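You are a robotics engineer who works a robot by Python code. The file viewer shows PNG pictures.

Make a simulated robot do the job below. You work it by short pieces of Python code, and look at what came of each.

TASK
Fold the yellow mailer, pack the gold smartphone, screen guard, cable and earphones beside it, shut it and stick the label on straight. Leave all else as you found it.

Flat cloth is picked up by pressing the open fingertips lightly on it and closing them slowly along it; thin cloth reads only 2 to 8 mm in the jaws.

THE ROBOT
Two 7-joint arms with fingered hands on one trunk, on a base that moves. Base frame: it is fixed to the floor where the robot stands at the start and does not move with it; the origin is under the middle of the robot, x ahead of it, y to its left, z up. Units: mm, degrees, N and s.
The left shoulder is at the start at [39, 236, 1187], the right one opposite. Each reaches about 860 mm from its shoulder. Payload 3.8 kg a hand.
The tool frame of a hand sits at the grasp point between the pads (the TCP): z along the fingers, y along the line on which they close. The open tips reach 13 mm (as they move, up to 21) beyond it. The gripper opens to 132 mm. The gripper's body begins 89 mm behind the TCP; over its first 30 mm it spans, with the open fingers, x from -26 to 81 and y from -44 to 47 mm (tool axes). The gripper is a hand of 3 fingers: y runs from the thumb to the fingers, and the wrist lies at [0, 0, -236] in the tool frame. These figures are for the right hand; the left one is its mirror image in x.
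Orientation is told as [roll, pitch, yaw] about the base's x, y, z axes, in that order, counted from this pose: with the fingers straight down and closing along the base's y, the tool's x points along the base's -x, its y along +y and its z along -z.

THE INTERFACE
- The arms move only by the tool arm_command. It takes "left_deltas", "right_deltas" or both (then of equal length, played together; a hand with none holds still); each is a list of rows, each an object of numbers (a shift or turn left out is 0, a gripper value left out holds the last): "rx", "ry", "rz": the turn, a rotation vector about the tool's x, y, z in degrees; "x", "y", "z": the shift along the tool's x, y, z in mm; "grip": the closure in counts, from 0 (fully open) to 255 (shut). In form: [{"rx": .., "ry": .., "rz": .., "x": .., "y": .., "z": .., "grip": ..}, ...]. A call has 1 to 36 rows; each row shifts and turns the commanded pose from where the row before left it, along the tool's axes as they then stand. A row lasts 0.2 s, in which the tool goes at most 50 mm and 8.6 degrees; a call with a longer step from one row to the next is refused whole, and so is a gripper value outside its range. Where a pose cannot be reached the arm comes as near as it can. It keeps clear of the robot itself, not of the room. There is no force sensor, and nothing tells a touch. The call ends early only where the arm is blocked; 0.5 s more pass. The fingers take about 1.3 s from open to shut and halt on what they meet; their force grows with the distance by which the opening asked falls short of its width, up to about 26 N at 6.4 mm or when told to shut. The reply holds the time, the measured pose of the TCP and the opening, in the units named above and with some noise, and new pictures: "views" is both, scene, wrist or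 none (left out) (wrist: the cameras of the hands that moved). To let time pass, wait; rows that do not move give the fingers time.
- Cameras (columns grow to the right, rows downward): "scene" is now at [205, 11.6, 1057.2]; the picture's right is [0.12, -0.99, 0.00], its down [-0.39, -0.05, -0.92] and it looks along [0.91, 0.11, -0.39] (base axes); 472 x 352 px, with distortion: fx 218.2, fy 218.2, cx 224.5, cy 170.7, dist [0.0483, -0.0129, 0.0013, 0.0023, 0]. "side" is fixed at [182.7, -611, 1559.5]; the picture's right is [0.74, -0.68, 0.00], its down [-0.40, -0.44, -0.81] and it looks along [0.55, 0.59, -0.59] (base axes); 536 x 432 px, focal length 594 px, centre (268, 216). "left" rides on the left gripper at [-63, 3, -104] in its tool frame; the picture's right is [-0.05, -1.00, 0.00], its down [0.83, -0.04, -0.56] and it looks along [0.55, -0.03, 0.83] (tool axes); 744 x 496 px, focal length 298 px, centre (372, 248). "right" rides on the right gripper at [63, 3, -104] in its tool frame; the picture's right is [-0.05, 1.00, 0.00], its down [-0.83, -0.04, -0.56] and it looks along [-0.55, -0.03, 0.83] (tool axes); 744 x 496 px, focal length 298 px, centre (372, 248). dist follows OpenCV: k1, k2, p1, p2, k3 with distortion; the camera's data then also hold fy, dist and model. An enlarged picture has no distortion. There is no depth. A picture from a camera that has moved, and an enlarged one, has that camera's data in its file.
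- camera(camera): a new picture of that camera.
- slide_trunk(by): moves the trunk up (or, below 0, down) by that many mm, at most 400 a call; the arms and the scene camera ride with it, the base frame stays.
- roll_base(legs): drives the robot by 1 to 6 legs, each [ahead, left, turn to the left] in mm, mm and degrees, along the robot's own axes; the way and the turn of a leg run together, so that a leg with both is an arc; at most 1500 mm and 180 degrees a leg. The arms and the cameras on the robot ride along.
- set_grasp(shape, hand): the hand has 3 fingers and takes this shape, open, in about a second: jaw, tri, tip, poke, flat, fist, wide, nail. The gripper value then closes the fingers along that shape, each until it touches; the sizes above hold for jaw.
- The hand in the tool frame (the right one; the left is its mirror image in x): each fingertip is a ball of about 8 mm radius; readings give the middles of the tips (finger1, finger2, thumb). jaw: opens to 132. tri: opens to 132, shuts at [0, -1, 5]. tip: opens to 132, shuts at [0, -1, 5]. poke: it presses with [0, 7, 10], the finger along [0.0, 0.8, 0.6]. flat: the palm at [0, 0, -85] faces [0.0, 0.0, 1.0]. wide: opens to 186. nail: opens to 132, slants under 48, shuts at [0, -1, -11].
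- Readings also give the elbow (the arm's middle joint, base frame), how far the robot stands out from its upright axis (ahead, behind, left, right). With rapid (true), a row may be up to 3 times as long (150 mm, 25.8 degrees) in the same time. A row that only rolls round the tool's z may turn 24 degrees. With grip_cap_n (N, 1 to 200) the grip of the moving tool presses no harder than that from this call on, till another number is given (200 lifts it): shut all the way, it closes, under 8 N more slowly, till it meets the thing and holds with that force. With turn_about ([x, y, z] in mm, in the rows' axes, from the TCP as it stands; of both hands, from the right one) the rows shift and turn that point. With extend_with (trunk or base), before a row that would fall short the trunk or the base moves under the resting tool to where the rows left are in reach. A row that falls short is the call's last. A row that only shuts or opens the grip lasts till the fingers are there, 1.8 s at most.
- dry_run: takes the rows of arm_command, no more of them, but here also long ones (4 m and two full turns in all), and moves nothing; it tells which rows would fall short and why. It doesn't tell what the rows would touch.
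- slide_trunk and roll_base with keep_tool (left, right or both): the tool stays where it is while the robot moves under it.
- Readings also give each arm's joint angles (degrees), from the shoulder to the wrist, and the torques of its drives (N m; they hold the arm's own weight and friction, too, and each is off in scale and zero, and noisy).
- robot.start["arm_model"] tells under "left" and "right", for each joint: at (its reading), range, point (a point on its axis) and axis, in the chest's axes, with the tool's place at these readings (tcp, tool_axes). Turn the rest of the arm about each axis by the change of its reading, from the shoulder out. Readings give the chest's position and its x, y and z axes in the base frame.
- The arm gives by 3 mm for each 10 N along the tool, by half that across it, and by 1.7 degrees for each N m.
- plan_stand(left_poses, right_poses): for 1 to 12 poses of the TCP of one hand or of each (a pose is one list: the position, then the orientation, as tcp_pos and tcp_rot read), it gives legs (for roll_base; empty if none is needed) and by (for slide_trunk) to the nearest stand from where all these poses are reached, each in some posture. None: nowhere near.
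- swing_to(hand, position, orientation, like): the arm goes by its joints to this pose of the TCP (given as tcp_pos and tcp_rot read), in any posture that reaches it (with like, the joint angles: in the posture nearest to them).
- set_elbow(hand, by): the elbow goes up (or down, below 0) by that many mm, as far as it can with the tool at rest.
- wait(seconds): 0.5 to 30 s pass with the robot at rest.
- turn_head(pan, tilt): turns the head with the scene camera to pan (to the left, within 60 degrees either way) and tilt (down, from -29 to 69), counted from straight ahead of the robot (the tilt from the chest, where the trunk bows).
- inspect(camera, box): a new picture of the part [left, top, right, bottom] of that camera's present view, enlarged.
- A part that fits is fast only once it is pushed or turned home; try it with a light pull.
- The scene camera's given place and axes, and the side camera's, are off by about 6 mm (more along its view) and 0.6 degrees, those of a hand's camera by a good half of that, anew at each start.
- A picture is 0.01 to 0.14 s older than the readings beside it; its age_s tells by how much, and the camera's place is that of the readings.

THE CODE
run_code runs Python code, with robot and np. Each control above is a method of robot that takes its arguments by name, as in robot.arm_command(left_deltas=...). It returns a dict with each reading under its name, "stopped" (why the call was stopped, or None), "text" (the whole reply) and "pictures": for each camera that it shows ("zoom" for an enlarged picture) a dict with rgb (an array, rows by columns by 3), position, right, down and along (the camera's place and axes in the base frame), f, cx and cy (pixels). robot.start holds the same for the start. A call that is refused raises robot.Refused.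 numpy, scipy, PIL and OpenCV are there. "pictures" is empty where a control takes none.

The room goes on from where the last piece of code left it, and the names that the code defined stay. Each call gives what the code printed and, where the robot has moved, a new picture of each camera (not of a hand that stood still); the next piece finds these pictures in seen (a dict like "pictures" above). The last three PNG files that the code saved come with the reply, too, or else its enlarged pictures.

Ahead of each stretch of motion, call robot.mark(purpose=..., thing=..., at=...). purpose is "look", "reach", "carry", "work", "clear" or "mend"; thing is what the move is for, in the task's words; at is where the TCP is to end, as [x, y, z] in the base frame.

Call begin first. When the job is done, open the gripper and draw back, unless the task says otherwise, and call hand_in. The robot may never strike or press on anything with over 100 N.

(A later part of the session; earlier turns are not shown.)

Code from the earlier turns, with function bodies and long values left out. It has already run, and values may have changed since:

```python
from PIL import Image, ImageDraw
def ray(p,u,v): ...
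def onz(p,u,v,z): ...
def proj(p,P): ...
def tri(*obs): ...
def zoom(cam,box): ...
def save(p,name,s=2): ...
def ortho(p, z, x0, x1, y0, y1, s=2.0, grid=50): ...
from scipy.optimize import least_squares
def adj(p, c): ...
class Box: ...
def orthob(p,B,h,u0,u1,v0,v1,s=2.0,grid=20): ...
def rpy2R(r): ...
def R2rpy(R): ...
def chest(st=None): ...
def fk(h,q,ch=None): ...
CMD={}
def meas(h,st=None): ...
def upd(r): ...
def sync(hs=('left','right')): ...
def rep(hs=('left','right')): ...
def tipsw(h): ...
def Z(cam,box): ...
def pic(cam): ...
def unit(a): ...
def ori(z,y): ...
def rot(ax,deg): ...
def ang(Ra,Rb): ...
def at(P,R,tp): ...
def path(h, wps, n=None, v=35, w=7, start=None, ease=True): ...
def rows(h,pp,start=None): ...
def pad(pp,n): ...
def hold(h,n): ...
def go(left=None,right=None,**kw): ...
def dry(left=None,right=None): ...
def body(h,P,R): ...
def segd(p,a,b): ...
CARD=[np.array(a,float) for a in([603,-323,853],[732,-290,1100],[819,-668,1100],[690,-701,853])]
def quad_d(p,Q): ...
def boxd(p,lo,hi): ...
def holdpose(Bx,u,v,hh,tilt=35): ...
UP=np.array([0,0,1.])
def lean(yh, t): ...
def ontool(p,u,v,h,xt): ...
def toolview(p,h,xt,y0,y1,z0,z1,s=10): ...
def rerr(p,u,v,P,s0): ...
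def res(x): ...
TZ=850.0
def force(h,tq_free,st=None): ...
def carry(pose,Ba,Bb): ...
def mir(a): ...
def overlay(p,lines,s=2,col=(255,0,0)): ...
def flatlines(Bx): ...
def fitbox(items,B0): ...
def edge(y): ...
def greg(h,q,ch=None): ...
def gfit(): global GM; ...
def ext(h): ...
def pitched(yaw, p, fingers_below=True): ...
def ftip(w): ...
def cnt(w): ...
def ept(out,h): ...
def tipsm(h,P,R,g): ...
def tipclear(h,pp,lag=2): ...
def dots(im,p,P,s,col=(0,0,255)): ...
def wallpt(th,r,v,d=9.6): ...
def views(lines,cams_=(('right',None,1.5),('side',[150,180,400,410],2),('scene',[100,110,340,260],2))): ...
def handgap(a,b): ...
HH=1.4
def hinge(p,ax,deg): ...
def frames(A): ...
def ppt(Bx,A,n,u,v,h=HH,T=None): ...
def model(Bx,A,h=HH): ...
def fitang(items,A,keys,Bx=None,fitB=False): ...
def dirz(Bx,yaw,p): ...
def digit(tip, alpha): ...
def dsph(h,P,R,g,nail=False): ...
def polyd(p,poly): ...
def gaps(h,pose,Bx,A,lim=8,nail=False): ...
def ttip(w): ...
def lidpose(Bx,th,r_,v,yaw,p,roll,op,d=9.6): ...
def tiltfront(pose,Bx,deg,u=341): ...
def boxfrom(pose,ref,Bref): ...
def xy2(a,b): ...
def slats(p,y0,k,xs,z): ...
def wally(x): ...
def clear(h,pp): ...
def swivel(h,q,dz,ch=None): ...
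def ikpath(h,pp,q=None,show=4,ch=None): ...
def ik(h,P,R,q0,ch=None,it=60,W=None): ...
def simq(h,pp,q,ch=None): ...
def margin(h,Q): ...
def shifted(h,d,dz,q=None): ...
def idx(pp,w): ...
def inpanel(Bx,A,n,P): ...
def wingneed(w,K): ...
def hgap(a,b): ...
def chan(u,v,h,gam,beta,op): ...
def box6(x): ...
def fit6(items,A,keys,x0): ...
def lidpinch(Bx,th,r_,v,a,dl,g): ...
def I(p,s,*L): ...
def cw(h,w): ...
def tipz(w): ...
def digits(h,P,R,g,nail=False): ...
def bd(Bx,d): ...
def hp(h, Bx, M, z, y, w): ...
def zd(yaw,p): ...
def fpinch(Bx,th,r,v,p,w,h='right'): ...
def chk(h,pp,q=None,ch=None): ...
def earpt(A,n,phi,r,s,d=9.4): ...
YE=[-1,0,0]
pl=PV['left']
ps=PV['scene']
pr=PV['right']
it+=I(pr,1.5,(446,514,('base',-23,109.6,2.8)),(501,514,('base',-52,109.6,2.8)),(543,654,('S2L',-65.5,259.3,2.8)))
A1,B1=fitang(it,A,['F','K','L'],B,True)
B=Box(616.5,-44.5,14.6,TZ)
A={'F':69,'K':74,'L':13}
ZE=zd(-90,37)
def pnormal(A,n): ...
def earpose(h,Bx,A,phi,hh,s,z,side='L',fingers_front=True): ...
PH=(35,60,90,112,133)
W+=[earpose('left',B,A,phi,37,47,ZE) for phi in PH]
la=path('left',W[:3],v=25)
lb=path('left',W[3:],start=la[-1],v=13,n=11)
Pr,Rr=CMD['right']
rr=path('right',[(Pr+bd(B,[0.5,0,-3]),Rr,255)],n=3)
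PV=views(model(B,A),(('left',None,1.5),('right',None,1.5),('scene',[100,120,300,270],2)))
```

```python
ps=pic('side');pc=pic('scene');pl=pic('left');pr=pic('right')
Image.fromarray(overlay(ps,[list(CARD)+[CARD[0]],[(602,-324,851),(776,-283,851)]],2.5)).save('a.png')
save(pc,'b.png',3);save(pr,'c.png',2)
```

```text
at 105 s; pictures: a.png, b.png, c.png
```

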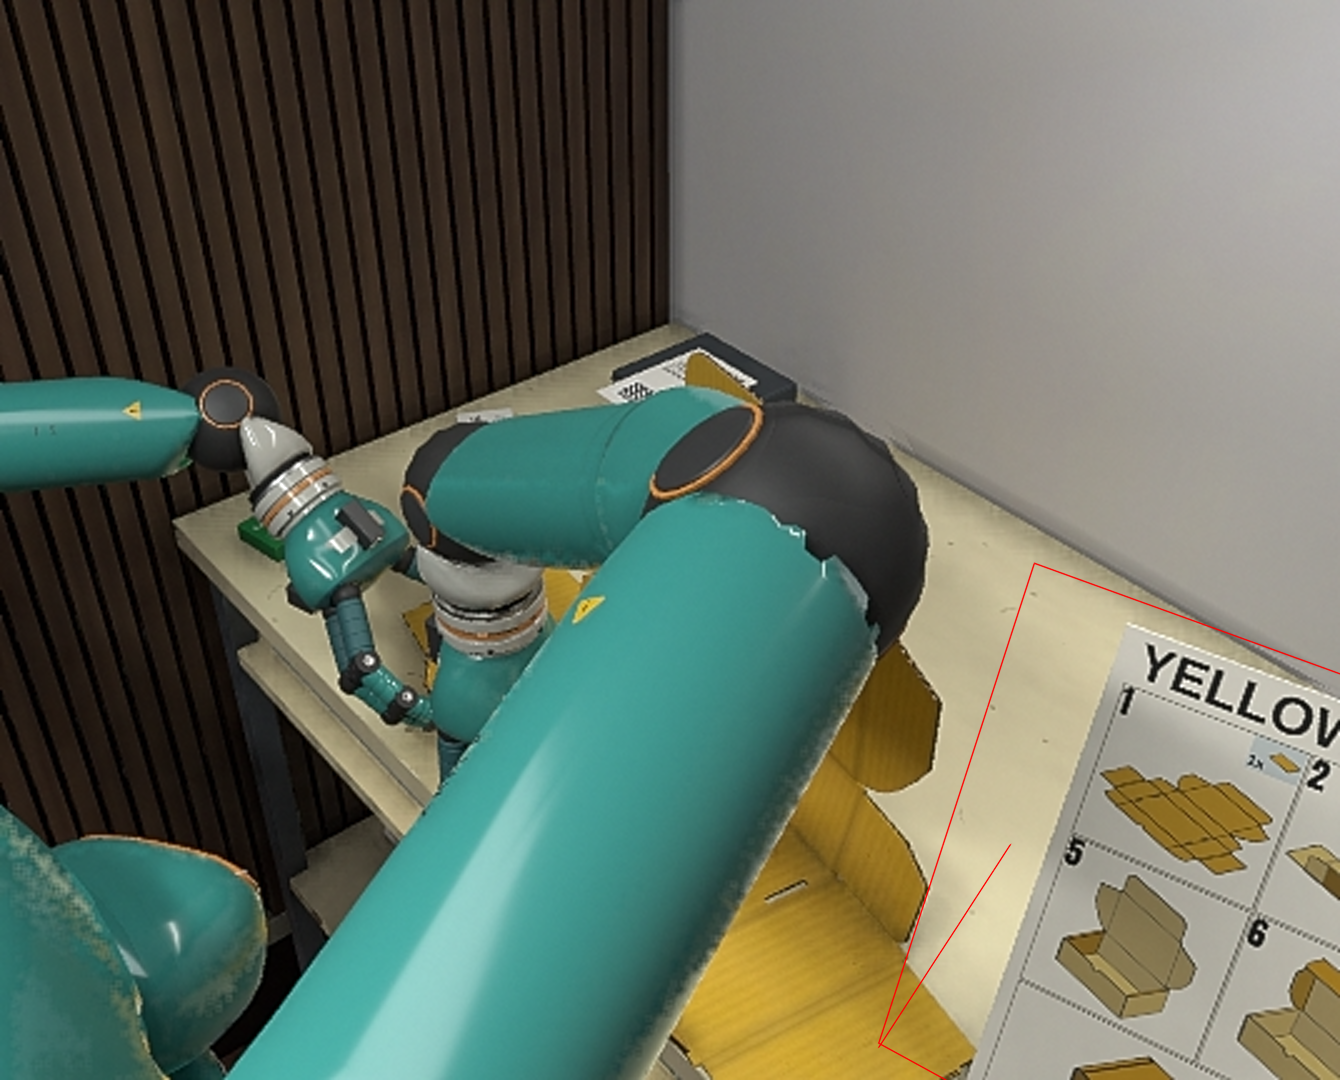

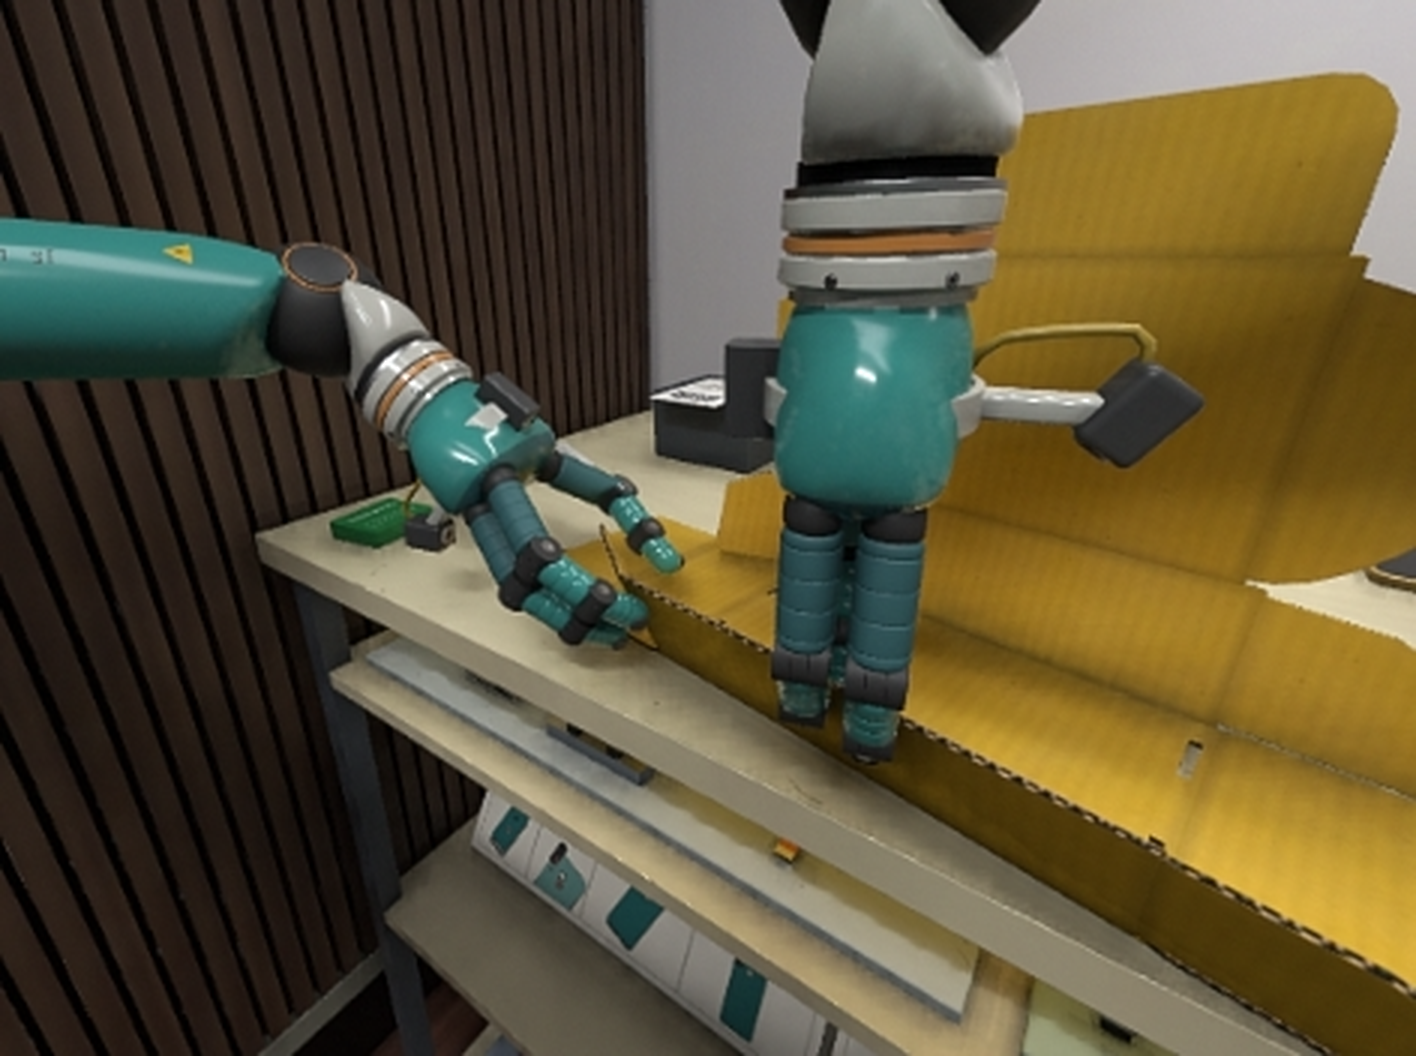

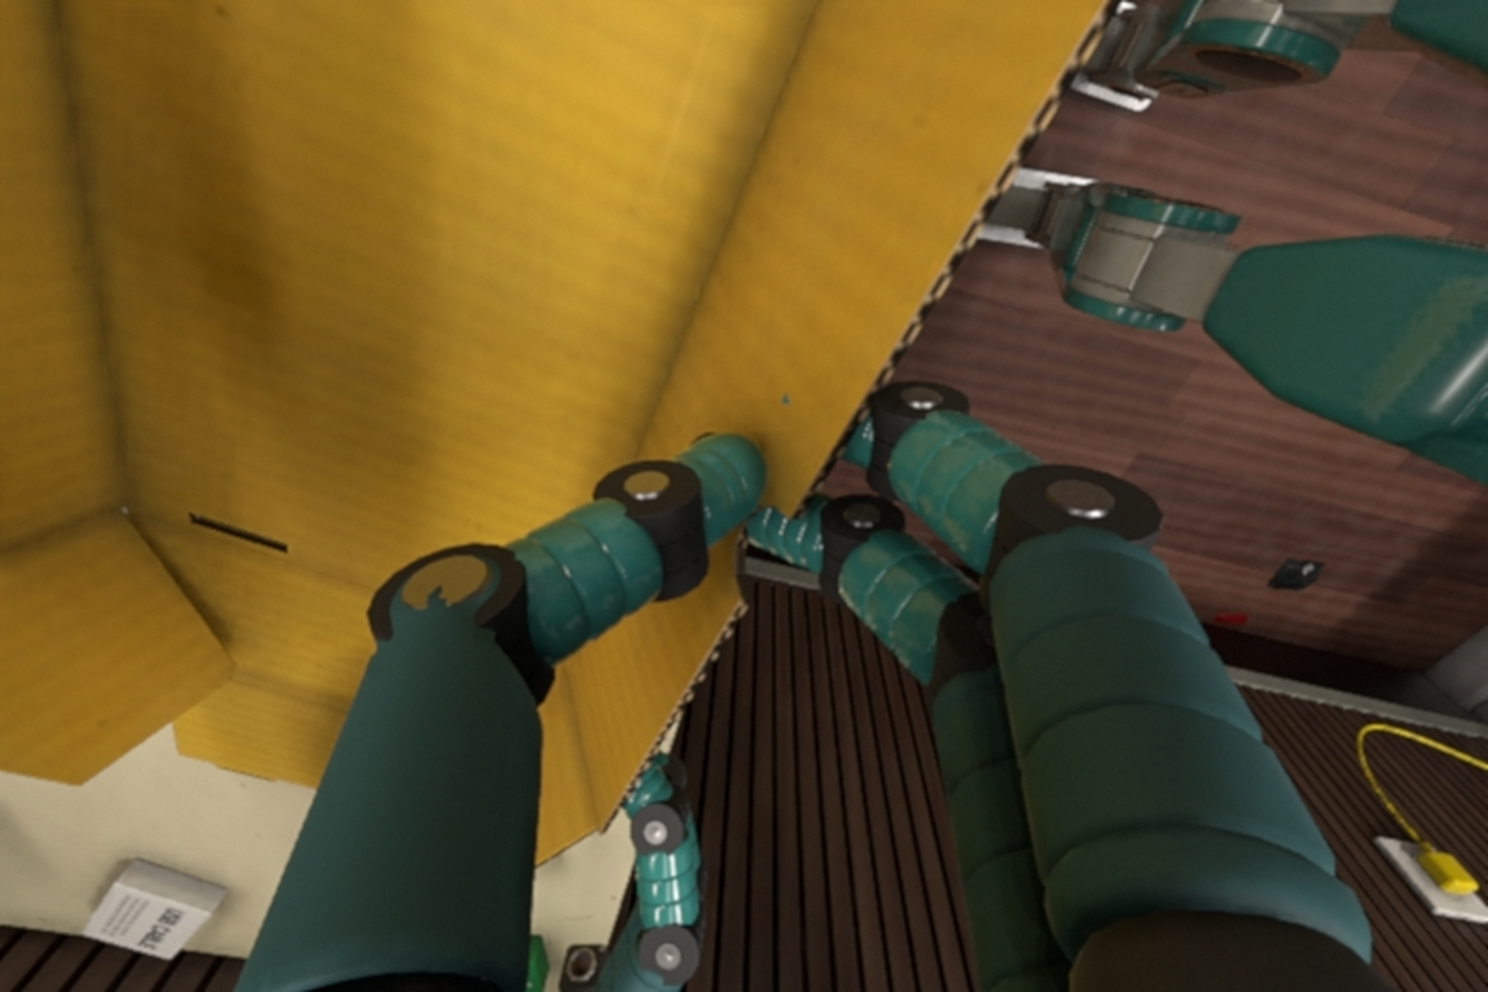

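```python
print('card TL now',np.round(onz(ps,1128/2.5,624/2.5,1100)),'was',CARD[1],np.round(onz(ps,1035/2.5,563/2.5,1100)))
print('top edge',np.round(onz(ps,1340/2.5,690/2.5,1100)))
it=I(pr,2,(192,517,('base',52,109.6,2.8)),(286,548,('base',23,109.6,2.8)),(178,754,('S2L',65.5,259.3,2.8)),(80,783,('EKL',122,180,2.8)),(603,830,('F',-140,113)))
it+=I(pc,3,(1196,742,('base',52,-109.6,2.8)),(1184,777,('base',23,-109.6,2.8)),(1368,259,('L',278.5,-104.5,2.8)),(1266,588,('K',139.8,-113,2.8)),(727,484,('EKL',122,180,2.8)),(601,524,('EFL',-122,180)),(1156,839,('F',-140,-113)))
it+=I(ps,2.5,(767,899,('base',-0+23,-109.6,2.8)),(806,882,('base',52,-109.6,2.8)),(907,940,('EKR',78,-180)),(928,890,('EKR',122,-180)))
A={'F':69,'K':74,'L':13,'EFL':35}
A1,B1=fitang(it,A,['F','K','L','EFL','EKL'],Box(625,-95,-14,TZ),True)
A2,B2=fit6(it,A1,['F','K','L','EFL','EKL'],[B1.o[0],B1.o[1],B1.yaw,0,0,0])
PV=views(model(B1,A1),(('left',None,1.5),('side',None,2.5),('scene',None,3)))
print(B1.b(tipsw('right')),B1.b(tipsw('left')))
```

```text
card TL now [ 725. -350. 1100.] was [ 732. -290. 1100.] [ 732. -290. 1100.]
top edge [ 756. -444. 1100.]
{'F': np.float64(62.5), 'K': np.float64(77.6), 'L': np.float64(7.7), 'EFL': np.float64(26.7), 'EKL': np.float64(34.9), 'x': np.float64(633.1), 'y': np.float64(-100.6), 'yaw': np.float64(-13.2)} [ 0.2  1.3  0.2  1.3 -0.4  0.1  0.  -0.2 -1.5  0.6  0.6 -0.3  0.  -0.9
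 -1.7  1.1 -0.1  1.3  0.8  0.5  0.4  0.7  0.4  2.2  1.   0.7  1.3  0.3
 -0.1  1.6 -0.3 -0.3]
{'x': 632.5, 'y': -100.7, 'yaw': -13.3, 'dz': 0.7, 'roll': -0.3, 'pitch': -0.2, 'F': 62.2, 'K': 77.2, 'L': 6.3, 'EFL': 27.2, 'EKL': 35.4} [ 0.2  1.4  0.3  1.3 -0.3 -0.4 -0.   0.  -0.7  0.5  1.1 -0.6  0.4 -1.2
 -1.7  0.3  0.3  0.7  0.9  0.4  0.3  0.7 -0.   2.3  0.7  0.6  1.1  0.1
 -0.3  1.3 -0.5 -0.7]
[[ -98.01188144  -30.66674738   45.46364505]
 [-101.70411731   -6.27307017   48.43280431]
 [ -87.43840538  -11.41951315   52.0678542 ]] [[ -97.3682663   132.13234944   28.68298464]
 [-101.70225844  111.13825478   46.94125678]
 [ -49.6463078   146.97534893   38.50439207]]
at 105 s; pictures: a.png, b.png, c.png
```

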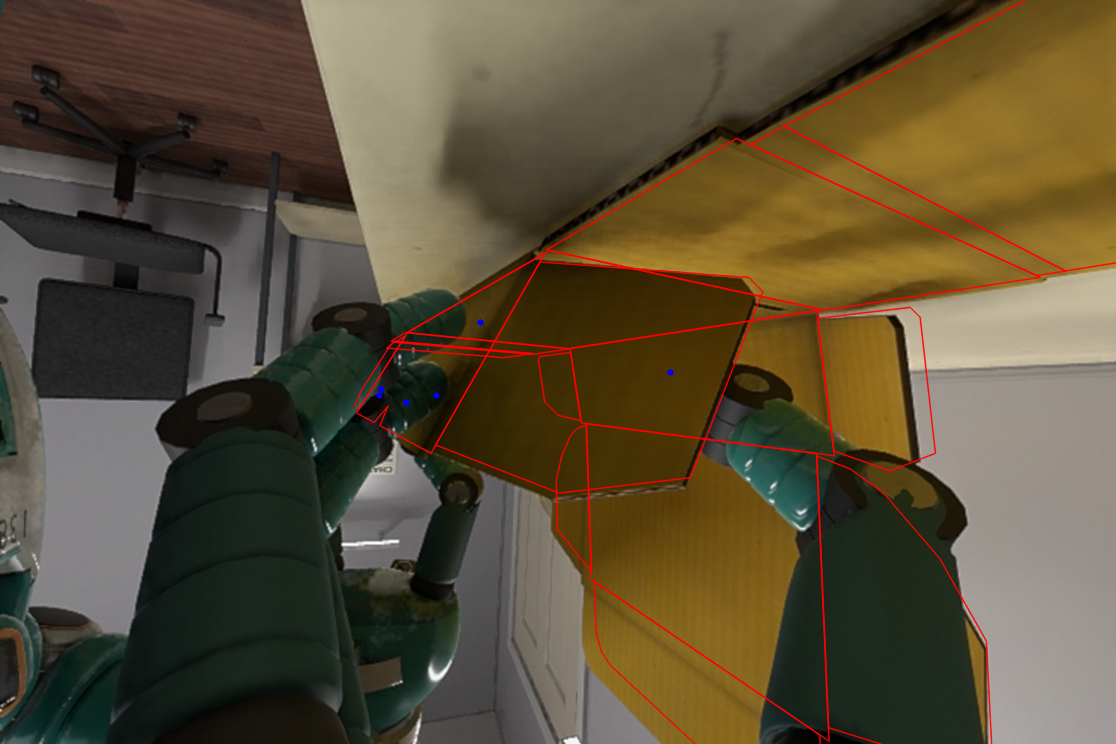

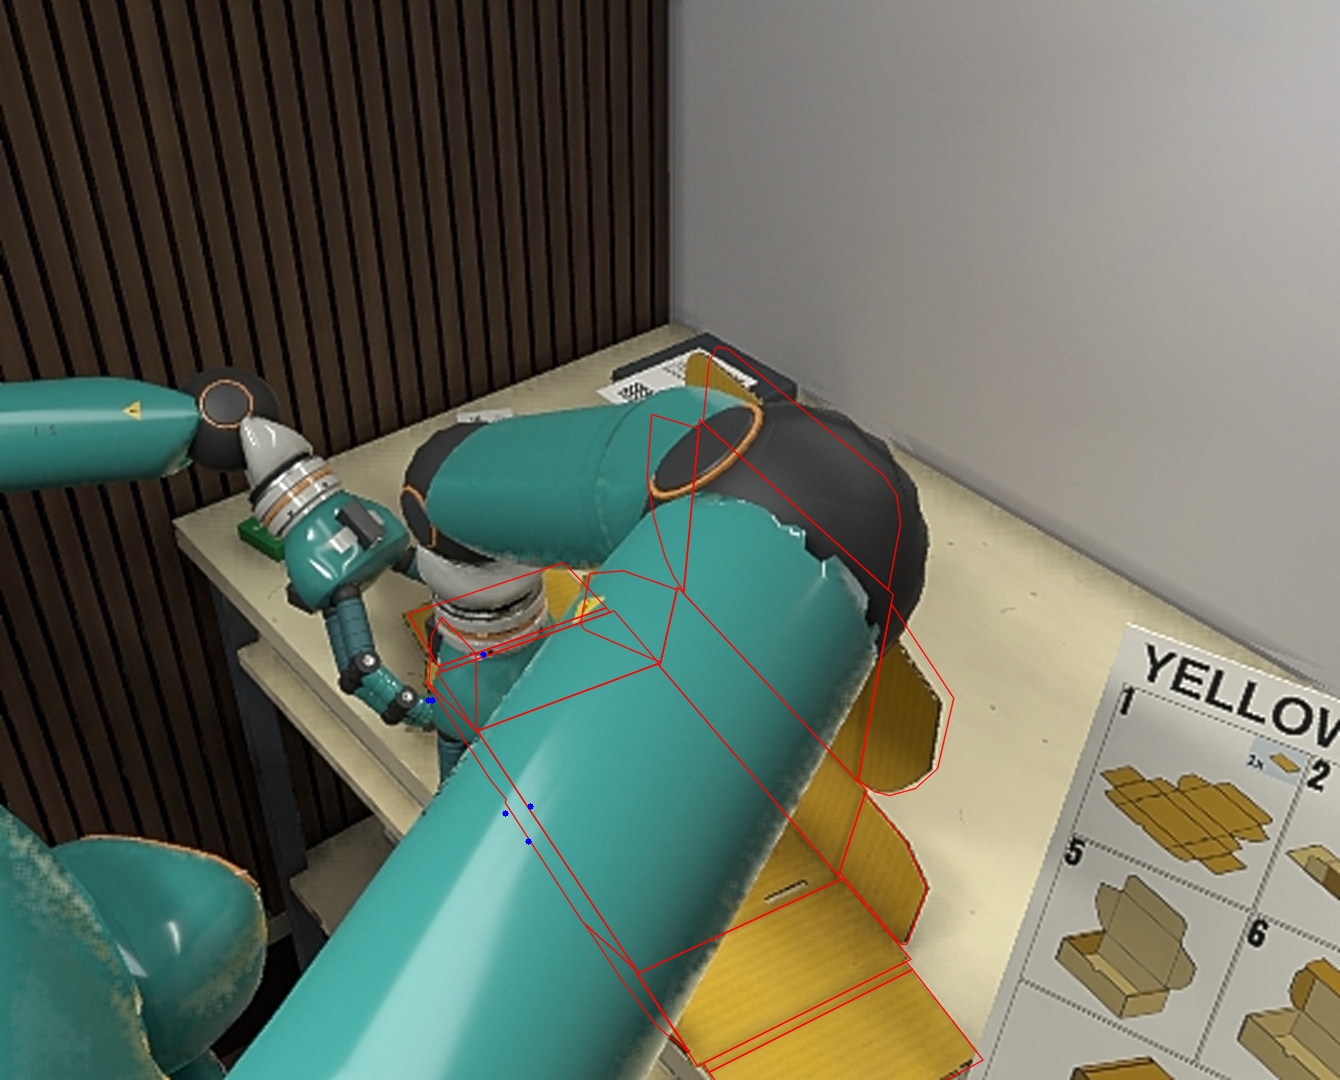

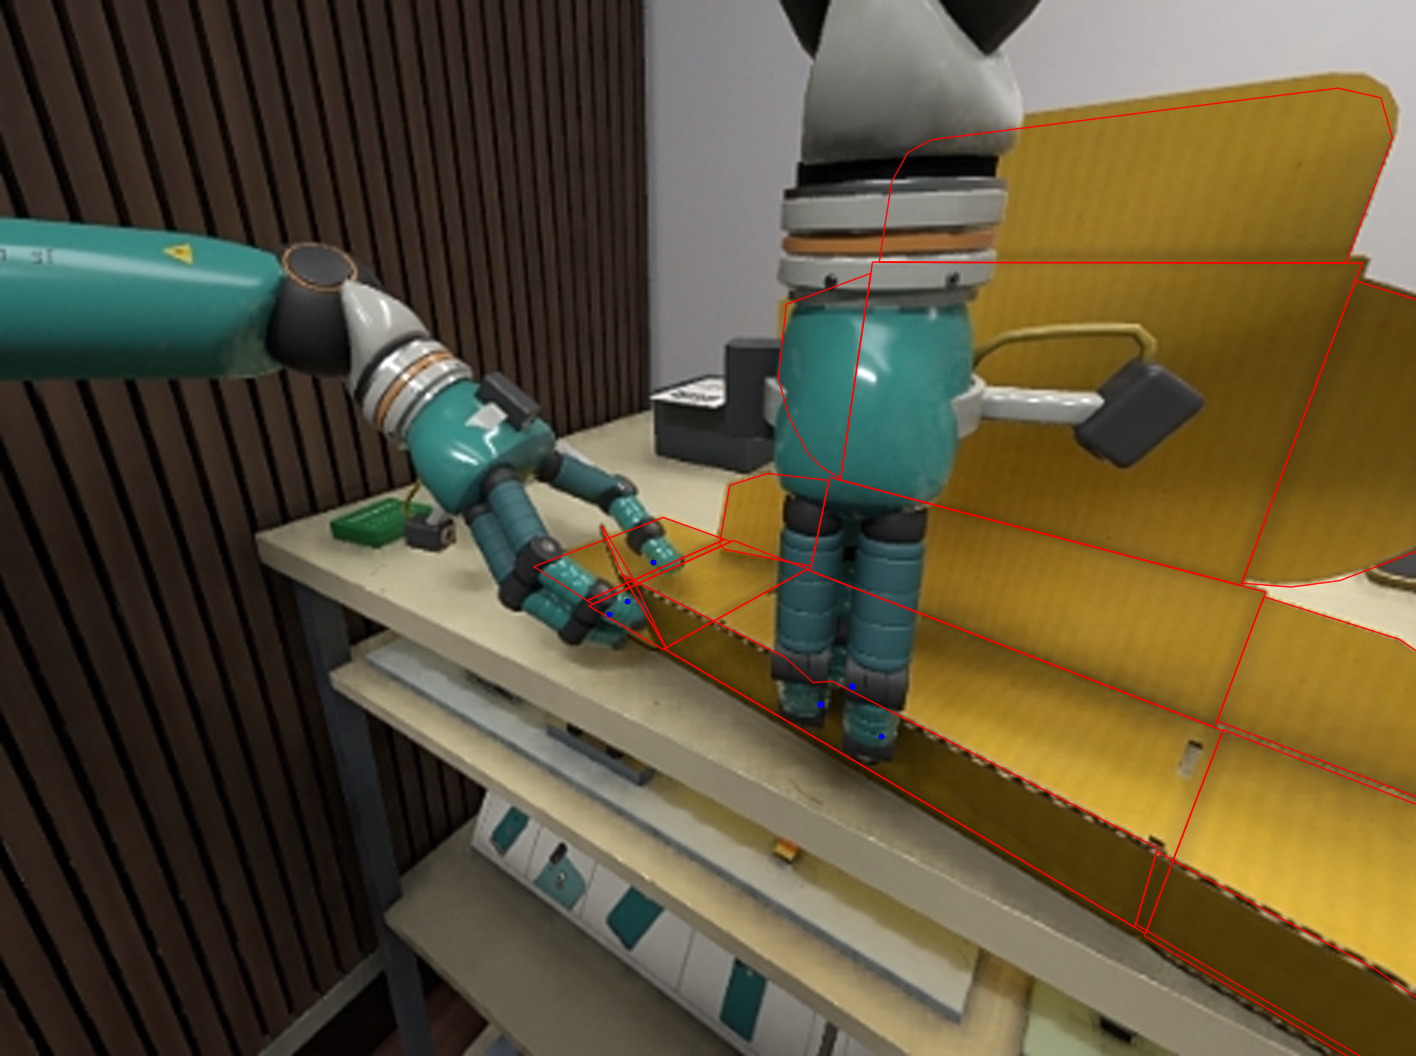

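```python
CARD0=np.array(CARD,float);FOOT0=np.array([(602,-324,851),(776,-283,851)],float)
def cardat(x):
    c=CARD0.mean(0)*[1,1,0];R=rot(UP,x[2]);return lambda P:(np.array(P,float)-c)@R.T+c+[x[0],x[1],0]
pz=Z('side',[380,230,536,432]);save(pz,'a.png',2)
def ldist(p,P0,P1,u,v):
    a,b=proj(p,[P0,P1]);n=np.array([b[1]-a[1],a[0]-b[0]]);return (np.array([u,v])-a)@n/np.linalg.norm(n)
def fc(x):
    C=cardat(x)(CARD0)
    return list(proj(ps,C[1])[0]-np.array([1128,624])/2.5)+[ldist(ps,C[0],C[1],975/2.5,1075/2.5),ldist(ps,C[1],C[2],1340/2.5,690/2.5)]
s=least_squares(fc,[0,-50,0]);print(np.round(s.x,1),np.round(s.fun,1));XC=s.x
CARD=cardat(XC)(CARD0);FOOT=cardat(XC)(FOOT0);print(np.round(CARD),np.round(FOOT))
B=B1;A=A1
def holdd(Bx,F,v,ut=24,hf=33,press=0,h='right'):
    t=np.radians(F);Tt=np.array([ut,v,10.8-press]);Ff=np.array([-71-(hf-HH)/np.tan(t)-9.4/np.sin(t),v,hf-press])
    y=Ff-Tt;return hp(h,Bx,(Tt+Ff)/2,np.cross(y,[0,-1,0])*-1 if np.cross(y,[0,-1,0])[2]>0 else np.cross(y,[0,-1,0]),y,np.linalg.norm(y)-17)
Bn=Box(612,-75,15,TZ)
for F in (50,72,90):
    p=holdd(Bn,F,-15);print(F,np.round(Bn.b(p[0])),np.round(Bn.R.T@p[1][:,2],2),round(132*(1-p[2]/255)),gaps('right',p,Bn,{'F':F,'K':75 if F<90 else 90,'L':11 if F<90 else 3},15))
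    chk('right',path('right',[p]))
```

```text
[  0.4 -58.4   1.2] [-0.2 -2.   1.   1.7]
[[ 600. -384.  853.]
 [ 728. -348. 1100.]
 [ 823. -724. 1100.]
 [ 695. -760.  853.]] [[ 599. -385.  851.]
 [ 772. -340.  851.]]
50 [-42. -15.  26.] [-0.16 -0.   -0.99] 119 {'base': (0, 'th tip'), 'F': (-8, 'f1 dist'), 'table': (3, 'th tip')}
right n 5 err 0.0 margin (32, 2) elbow-wall 696 wrist-wall 447 wrist-head 237 maxdq 6.0 q [ 110.   10. -103.   61.  120.  -73. -130.] elbow [ 481. -337. 1215.]
72 [-33. -15.  26.] [-0.19 -0.   -0.98] 100 {'base': (0, 'th tip'), 'F': (-10, 'f1 mid'), 'table': (3, 'th tip')}
right n 4 err 0.0 margin (30, 2) elbow-wall 686 wrist-wall 442 wrist-head 244 maxdq 9.0 q [ 109.    7. -102.   54.  121.  -76. -134.] elbow [ 478. -327. 1204.]
90 [-27. -15.  26.] [-0.21  0.   -0.98] 90 {'base': (0, 'th tip'), 'F': (-1, 'f1 mid'), 'L': (8, 'body'), 'T': (-10, 'body'), 'table': (3, 'th tip')}
right n 4 err 0.1 margin (28, 2) elbow-wall 678 wrist-wall 439 wrist-head 246 maxdq 10.0 q [ 108.    6. -102.   49.  122.  -79. -137.] elbow [ 475. -318. 1197.]
at 105 s; pictures: a.png
```

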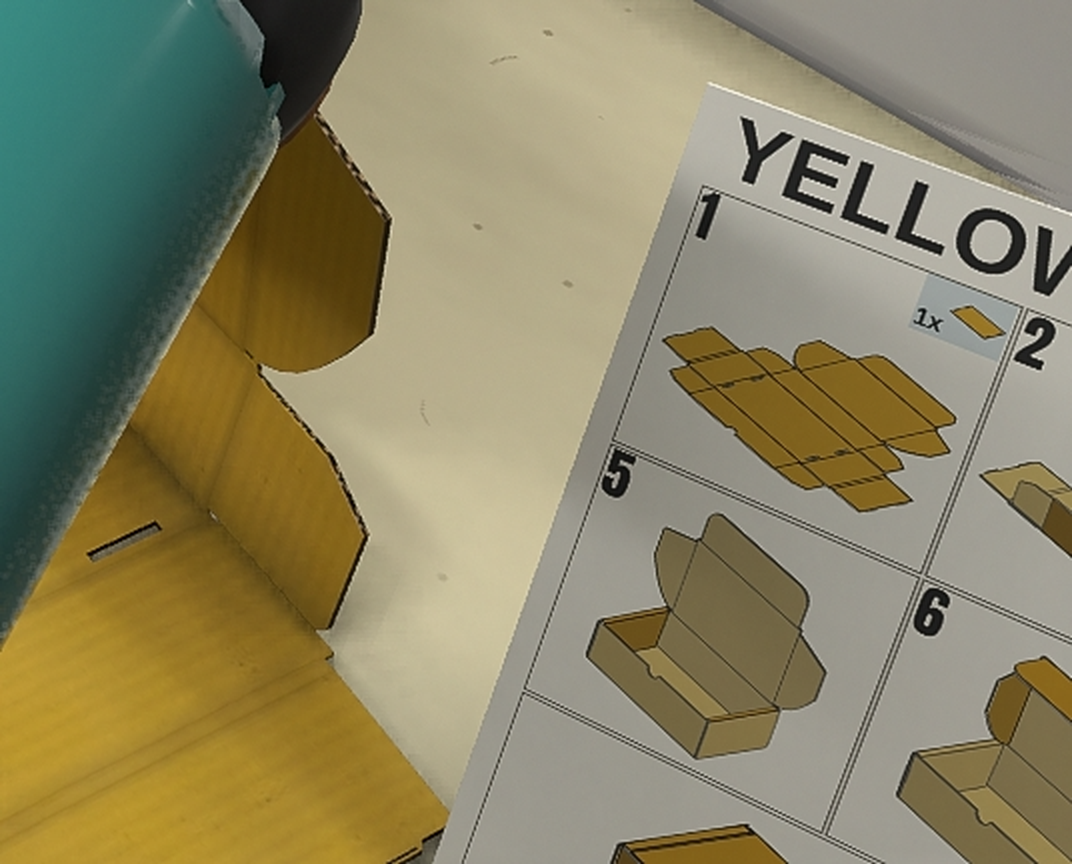

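```python
Pl,Rl=CMD['left'];Pr,Rr=CMD['right']
W=[(Pl-Rl[:,2]*40+bd(Bn,[-25,0,12]),Rl,cw('left',75)),hp('left',Bn,[-18,205,85],zd(-90,38),YE,130),hp('left',Bn,[-4,196,62],zd(-90,38),YE,186)]
la=path('left',W,n=12)
R2=Bn.R@ori(zd(3,86),[-1,-0.05,0])
ra=path('right',[(Pr+[0,0,2.5],Rr,255)],n=5);ra+=path('right',[(np.r_[Bn.w([-92,-17,0])[:2],Pr[2]+2.5],R2,255)],start=ra[-1],n=7)
chk('left',la);clear('left',la);chk('right',ra)
robot.mark(purpose='mend',thing='yellow mailer, swung round in the pinch',at=[float(a) for a in la[-1][0]])
go(la,ra)
print(ext('right'),ext('left'))
PV=views(model(Bn,A),(('left',None,1.5),('right',None,1.5),('scene',None,2.5)))
```

```text
left n 12 err 0.0 margin (39, 4) elbow-wall 13 wrist-wall 62 wrist-head 438 maxdq 3.0 q [ 19.  78. -19. 100. -53.  59.  16.] elbow [ 225.  351. 1099.]
left clear {'card': 402, 'printer': 197, 'table': 28, 'wall': 64}
right n 12 err 0.1 margin (37, 2) elbow-wall 708 wrist-wall 450 wrist-head 206 maxdq 2.0 q [ 121.   20. -107.   94.  107.  -56. -108.] elbow [ 475. -374. 1293.]
left tcp [559.7 101.6 904.2] rpy [0.4, 52.1, 105.2] err [-0.4 -1.8  0.2] rot err [-0.2  0.2 -0.1] w 177.1
   tips [[-12.2, 97.9, -10.1], [11.8, 98.0, -10.8], [0.5, -99.3, -13.3]] q [19.2, 78.0, -17.8, 99.8, -53.7, 58.8, 16.0] elbow [225.6, 349.7, 1095.9] tq [8.18, 13.29, 7.86, 2.29, 0.49, -0.21, 0.23]
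right tcp [ 529.  -114.3  904.1] rpy [-4.0, -0.3, 107.8] err [1.5 0.9 0.2] rot err [ 0.3  0.1 -0.1] w 0.0
   tips [[12.2, 10.2, 6.9], [-11.8, 6.3, 6.4], [-0.4, -4.7, 1.6]] q [122.0, 20.4, -107.2, 94.2, 107.7, -55.2, -107.9] elbow [476.2, -377.3, 1295.2] tq [14.42, 5.6, 5.67, -2.84, 0.07, -0.21, 0.14]
[ 0.   0.4 -0.8] [ 0.7 -0.8 -0.2]
at 108 s; pictures: scene, right, left, side, a.png, b.png, c.png
```

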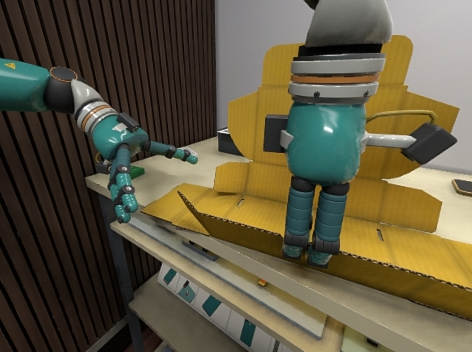

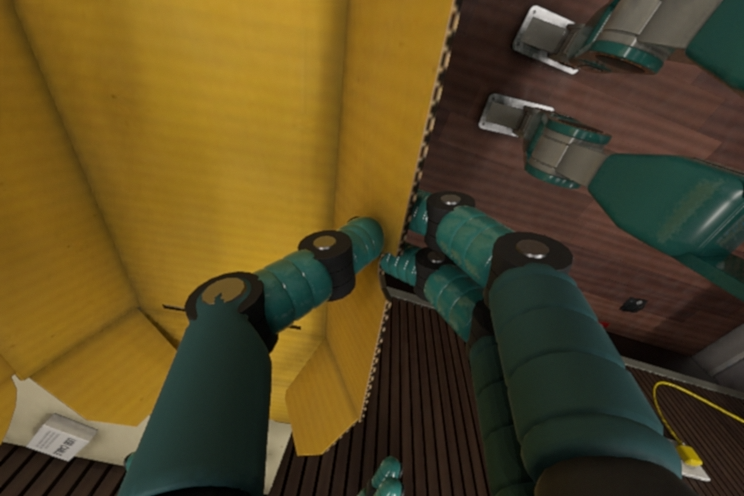

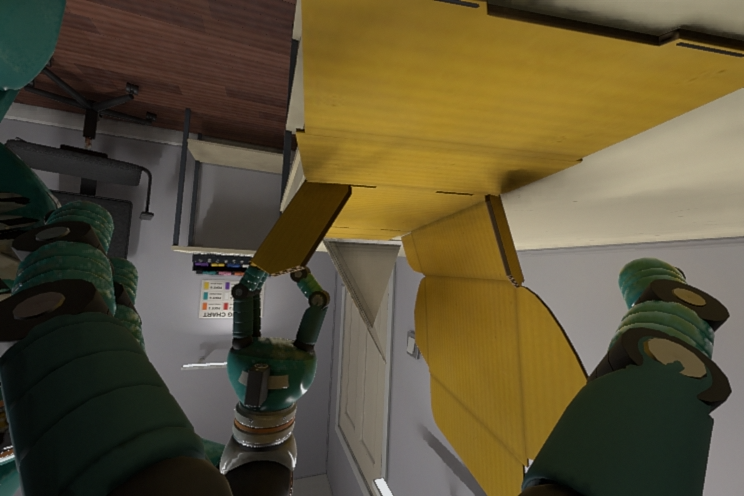

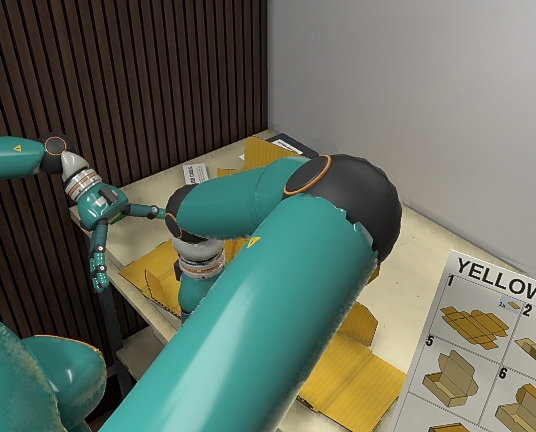

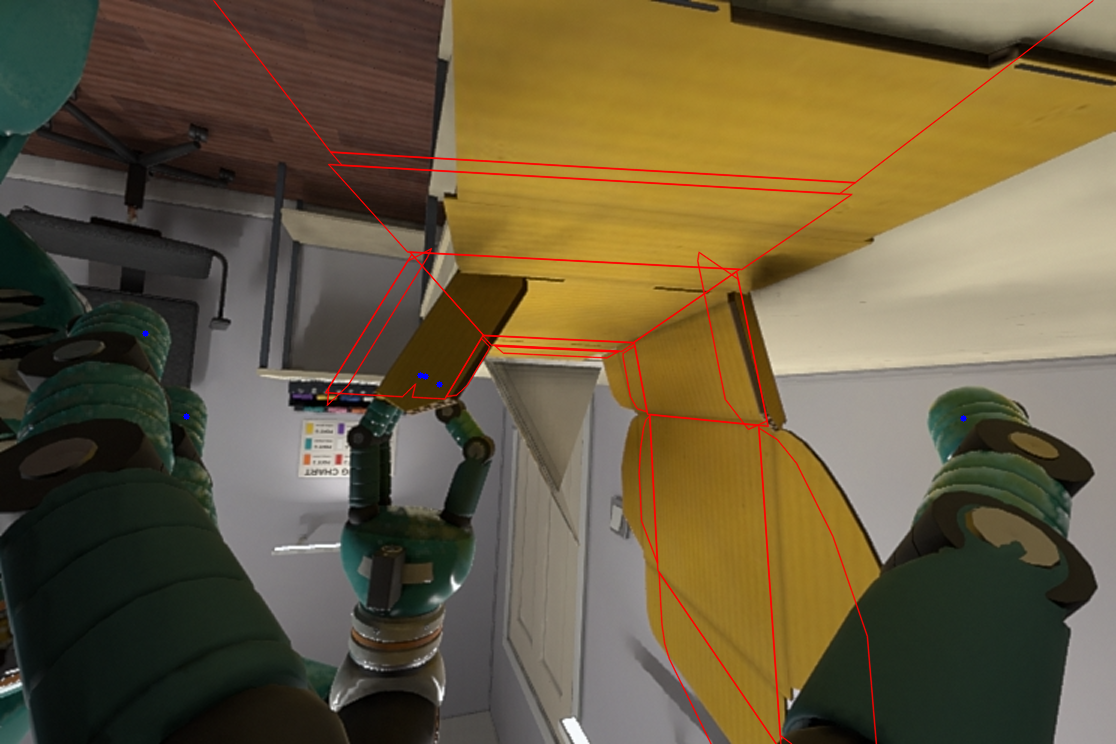

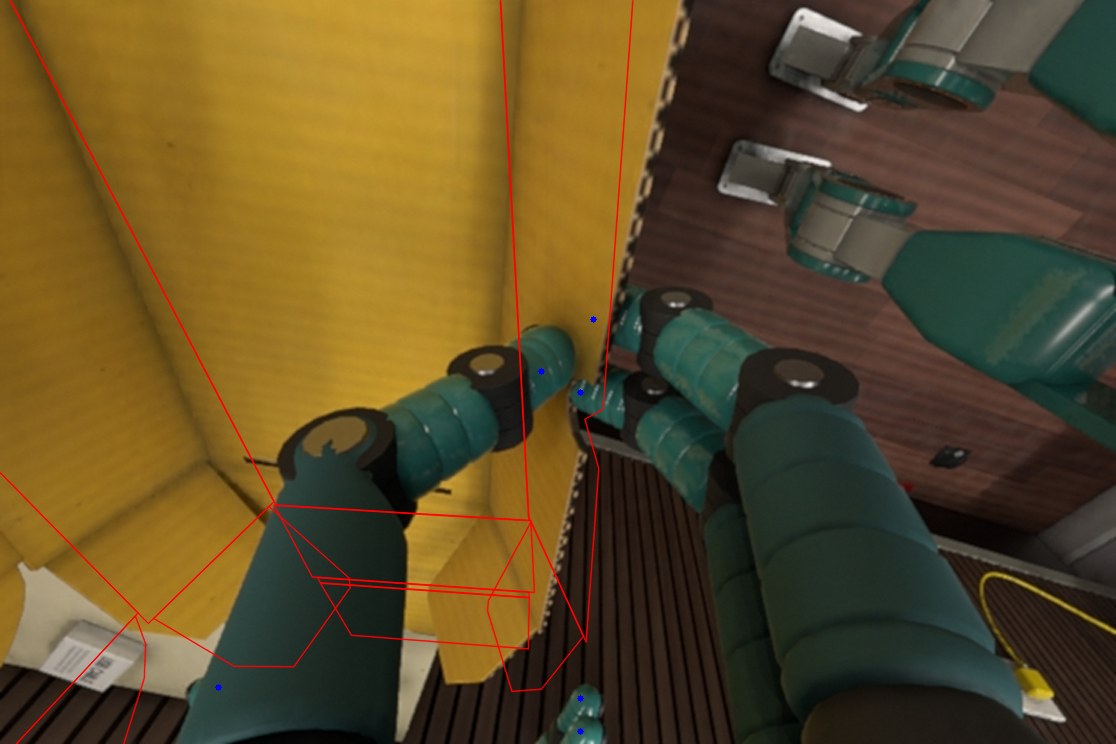

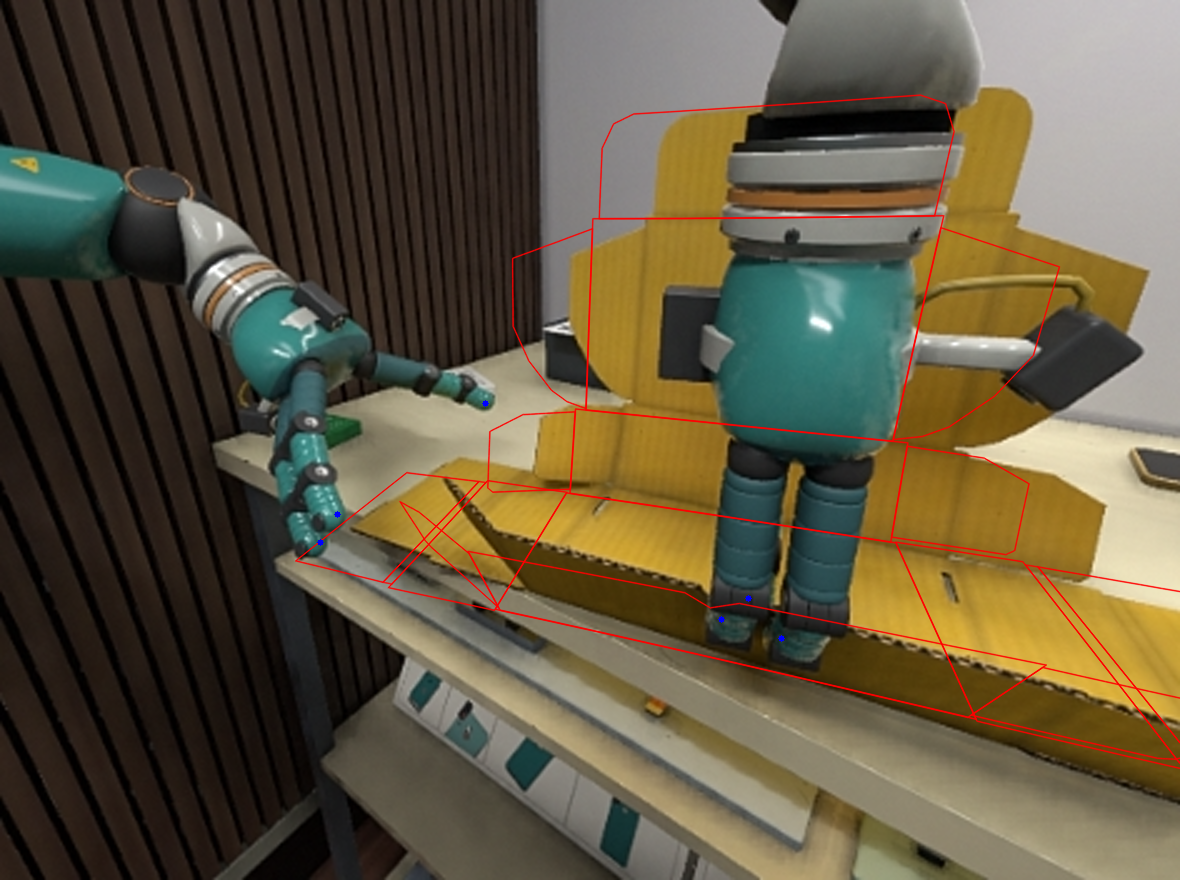

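```python
pl=PV['left'];ps=PV['scene'];pr=PV['right']
it=I(pl,1.5,(563,280,('base',-23,109.6,2.8)),(655,288,('base',23,109.6,2.8)),(709,291,('base',52,109.6,2.8)),(872,239,('SL',72,185.7,2)),(446,196,('SL',-72,185.7,2)),(524,281,('EFL',-76,179)),(733,295,('EKL',76,179)),(773,424,('EKL',135,155)),(449,405,('EFL',-122,180)))
it+=I(ps,2.5,(352,529,('S2L',-65.5,259.3)),(459,459,('S2L',65.5,259.3,2.8)),(446,478,('EFL',-122,180)),(539,421,('EKL',122,180)),(1104,507,('EKR',122,-180,2.8)),(1148,271,('WR',251,-165,2.8)),(571,255,('WL',251,165,2.8)),(946,573,('base',52,-109.6,2.8)),(955,602,('base',23,-109.6,2.8)),(606,498,('base',52,109.6,2.8)),(595,513,('base',23,109.6,2.8)))
it+=I(pr,1.5,(245,459,('base',52,109.6,2.8)),(451,492,('base',-52,109.6,2.8)),(445,683,('EFL',-122,180)),(541,632,('F',-140,113)))
A1,B1=fitang(it,A,['F','K','L','EFL','EKL'],Box(620,-100,4,TZ),True)
A2,B2=fit6(it,A1,['F','K','L','EFL','EKL','SL'],[B1.o[0],B1.o[1],B1.yaw,0,0,0])
PV=views(model(B2,A2),(('left',None,1.5),('side',None,2.5),('scene',None,3)))
print(B2.b(tipsw('right')),B2.b(tipsw('left')))
print([round(float(ppt(B2,A2,n,u,v,0)[2]-TZ),1) for n,u,v in (('base',-71,116),('base',-71,-116),('base',71,116),('base',71,-116),('S2L',-65,259),('S2L',65,259))])
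```

```text
{'F': np.float64(60.4), 'K': np.float64(73.9), 'L': np.float64(9.9), 'EFL': np.float64(30.0), 'EKL': np.float64(39.0), 'x': np.float64(621.5), 'y': np.float64(-93.1), 'yaw': np.float64(7.4)} [ 0.9 -0.3  0.2 -0.3  0.3  0.6 -0.4  1.2  0.9 -0.7  2.5  0.2 -0.3 -1.2
  0.3  2.7  2.6 -2.7  0.2  1.   0.1 -0.6  0.4  0.7  0.1 -0.3  1.1 -0.3
 -0.4  0.6 -0.7  0.9 -0.3  0.  -0.5 -0.   0.7 -0.1 -0.2  0.9  3.2  1.9
  1.   0.4  2.8 -2.3  0.8 -1.9]
{'x': 621.9, 'y': -93.4, 'yaw': 7.6, 'dz': 0.6, 'roll': 0.2, 'pitch': 1.0, 'F': 60.1, 'K': 74.8, 'L': 10.3, 'EFL': 28.1, 'EKL': 38.8, 'SL': -0.8} [ 0.8  0.9  0.2  0.2  0.2  0.6 -0.7  0.2  0.7  0.9  0.8  0.8 -0.3 -1.3
  0.3  2.5  1.2 -1.5  0.2  1.   0.1  0.2 -0.3  0.3  0.3 -0.2  0.8  0.1
 -0.3  1.3 -0.6  1.  -0.3  0.1 -0.4 -0.2  0.8 -0.1 -0.1  0.7  3.1  1.8
  0.5  1.3  3.6 -0.7 -0.1  0.1]
[[-102.96072636  -22.08861347   44.22826552]
 [-103.44600952    2.21257379   45.0509429 ]
 [ -91.03885654   -7.12818445   50.77918788]] [[-135.89572605  204.45253458   47.82296148]
 [-134.42632371  190.42844661   67.25658732]
 [  60.20557355  224.39614218   62.17227539]]
[2.1, 1.4, -0.3, -0.9, 0.4, -1.8]
at 108 s; pictures: a.png, b.png, c.png
```

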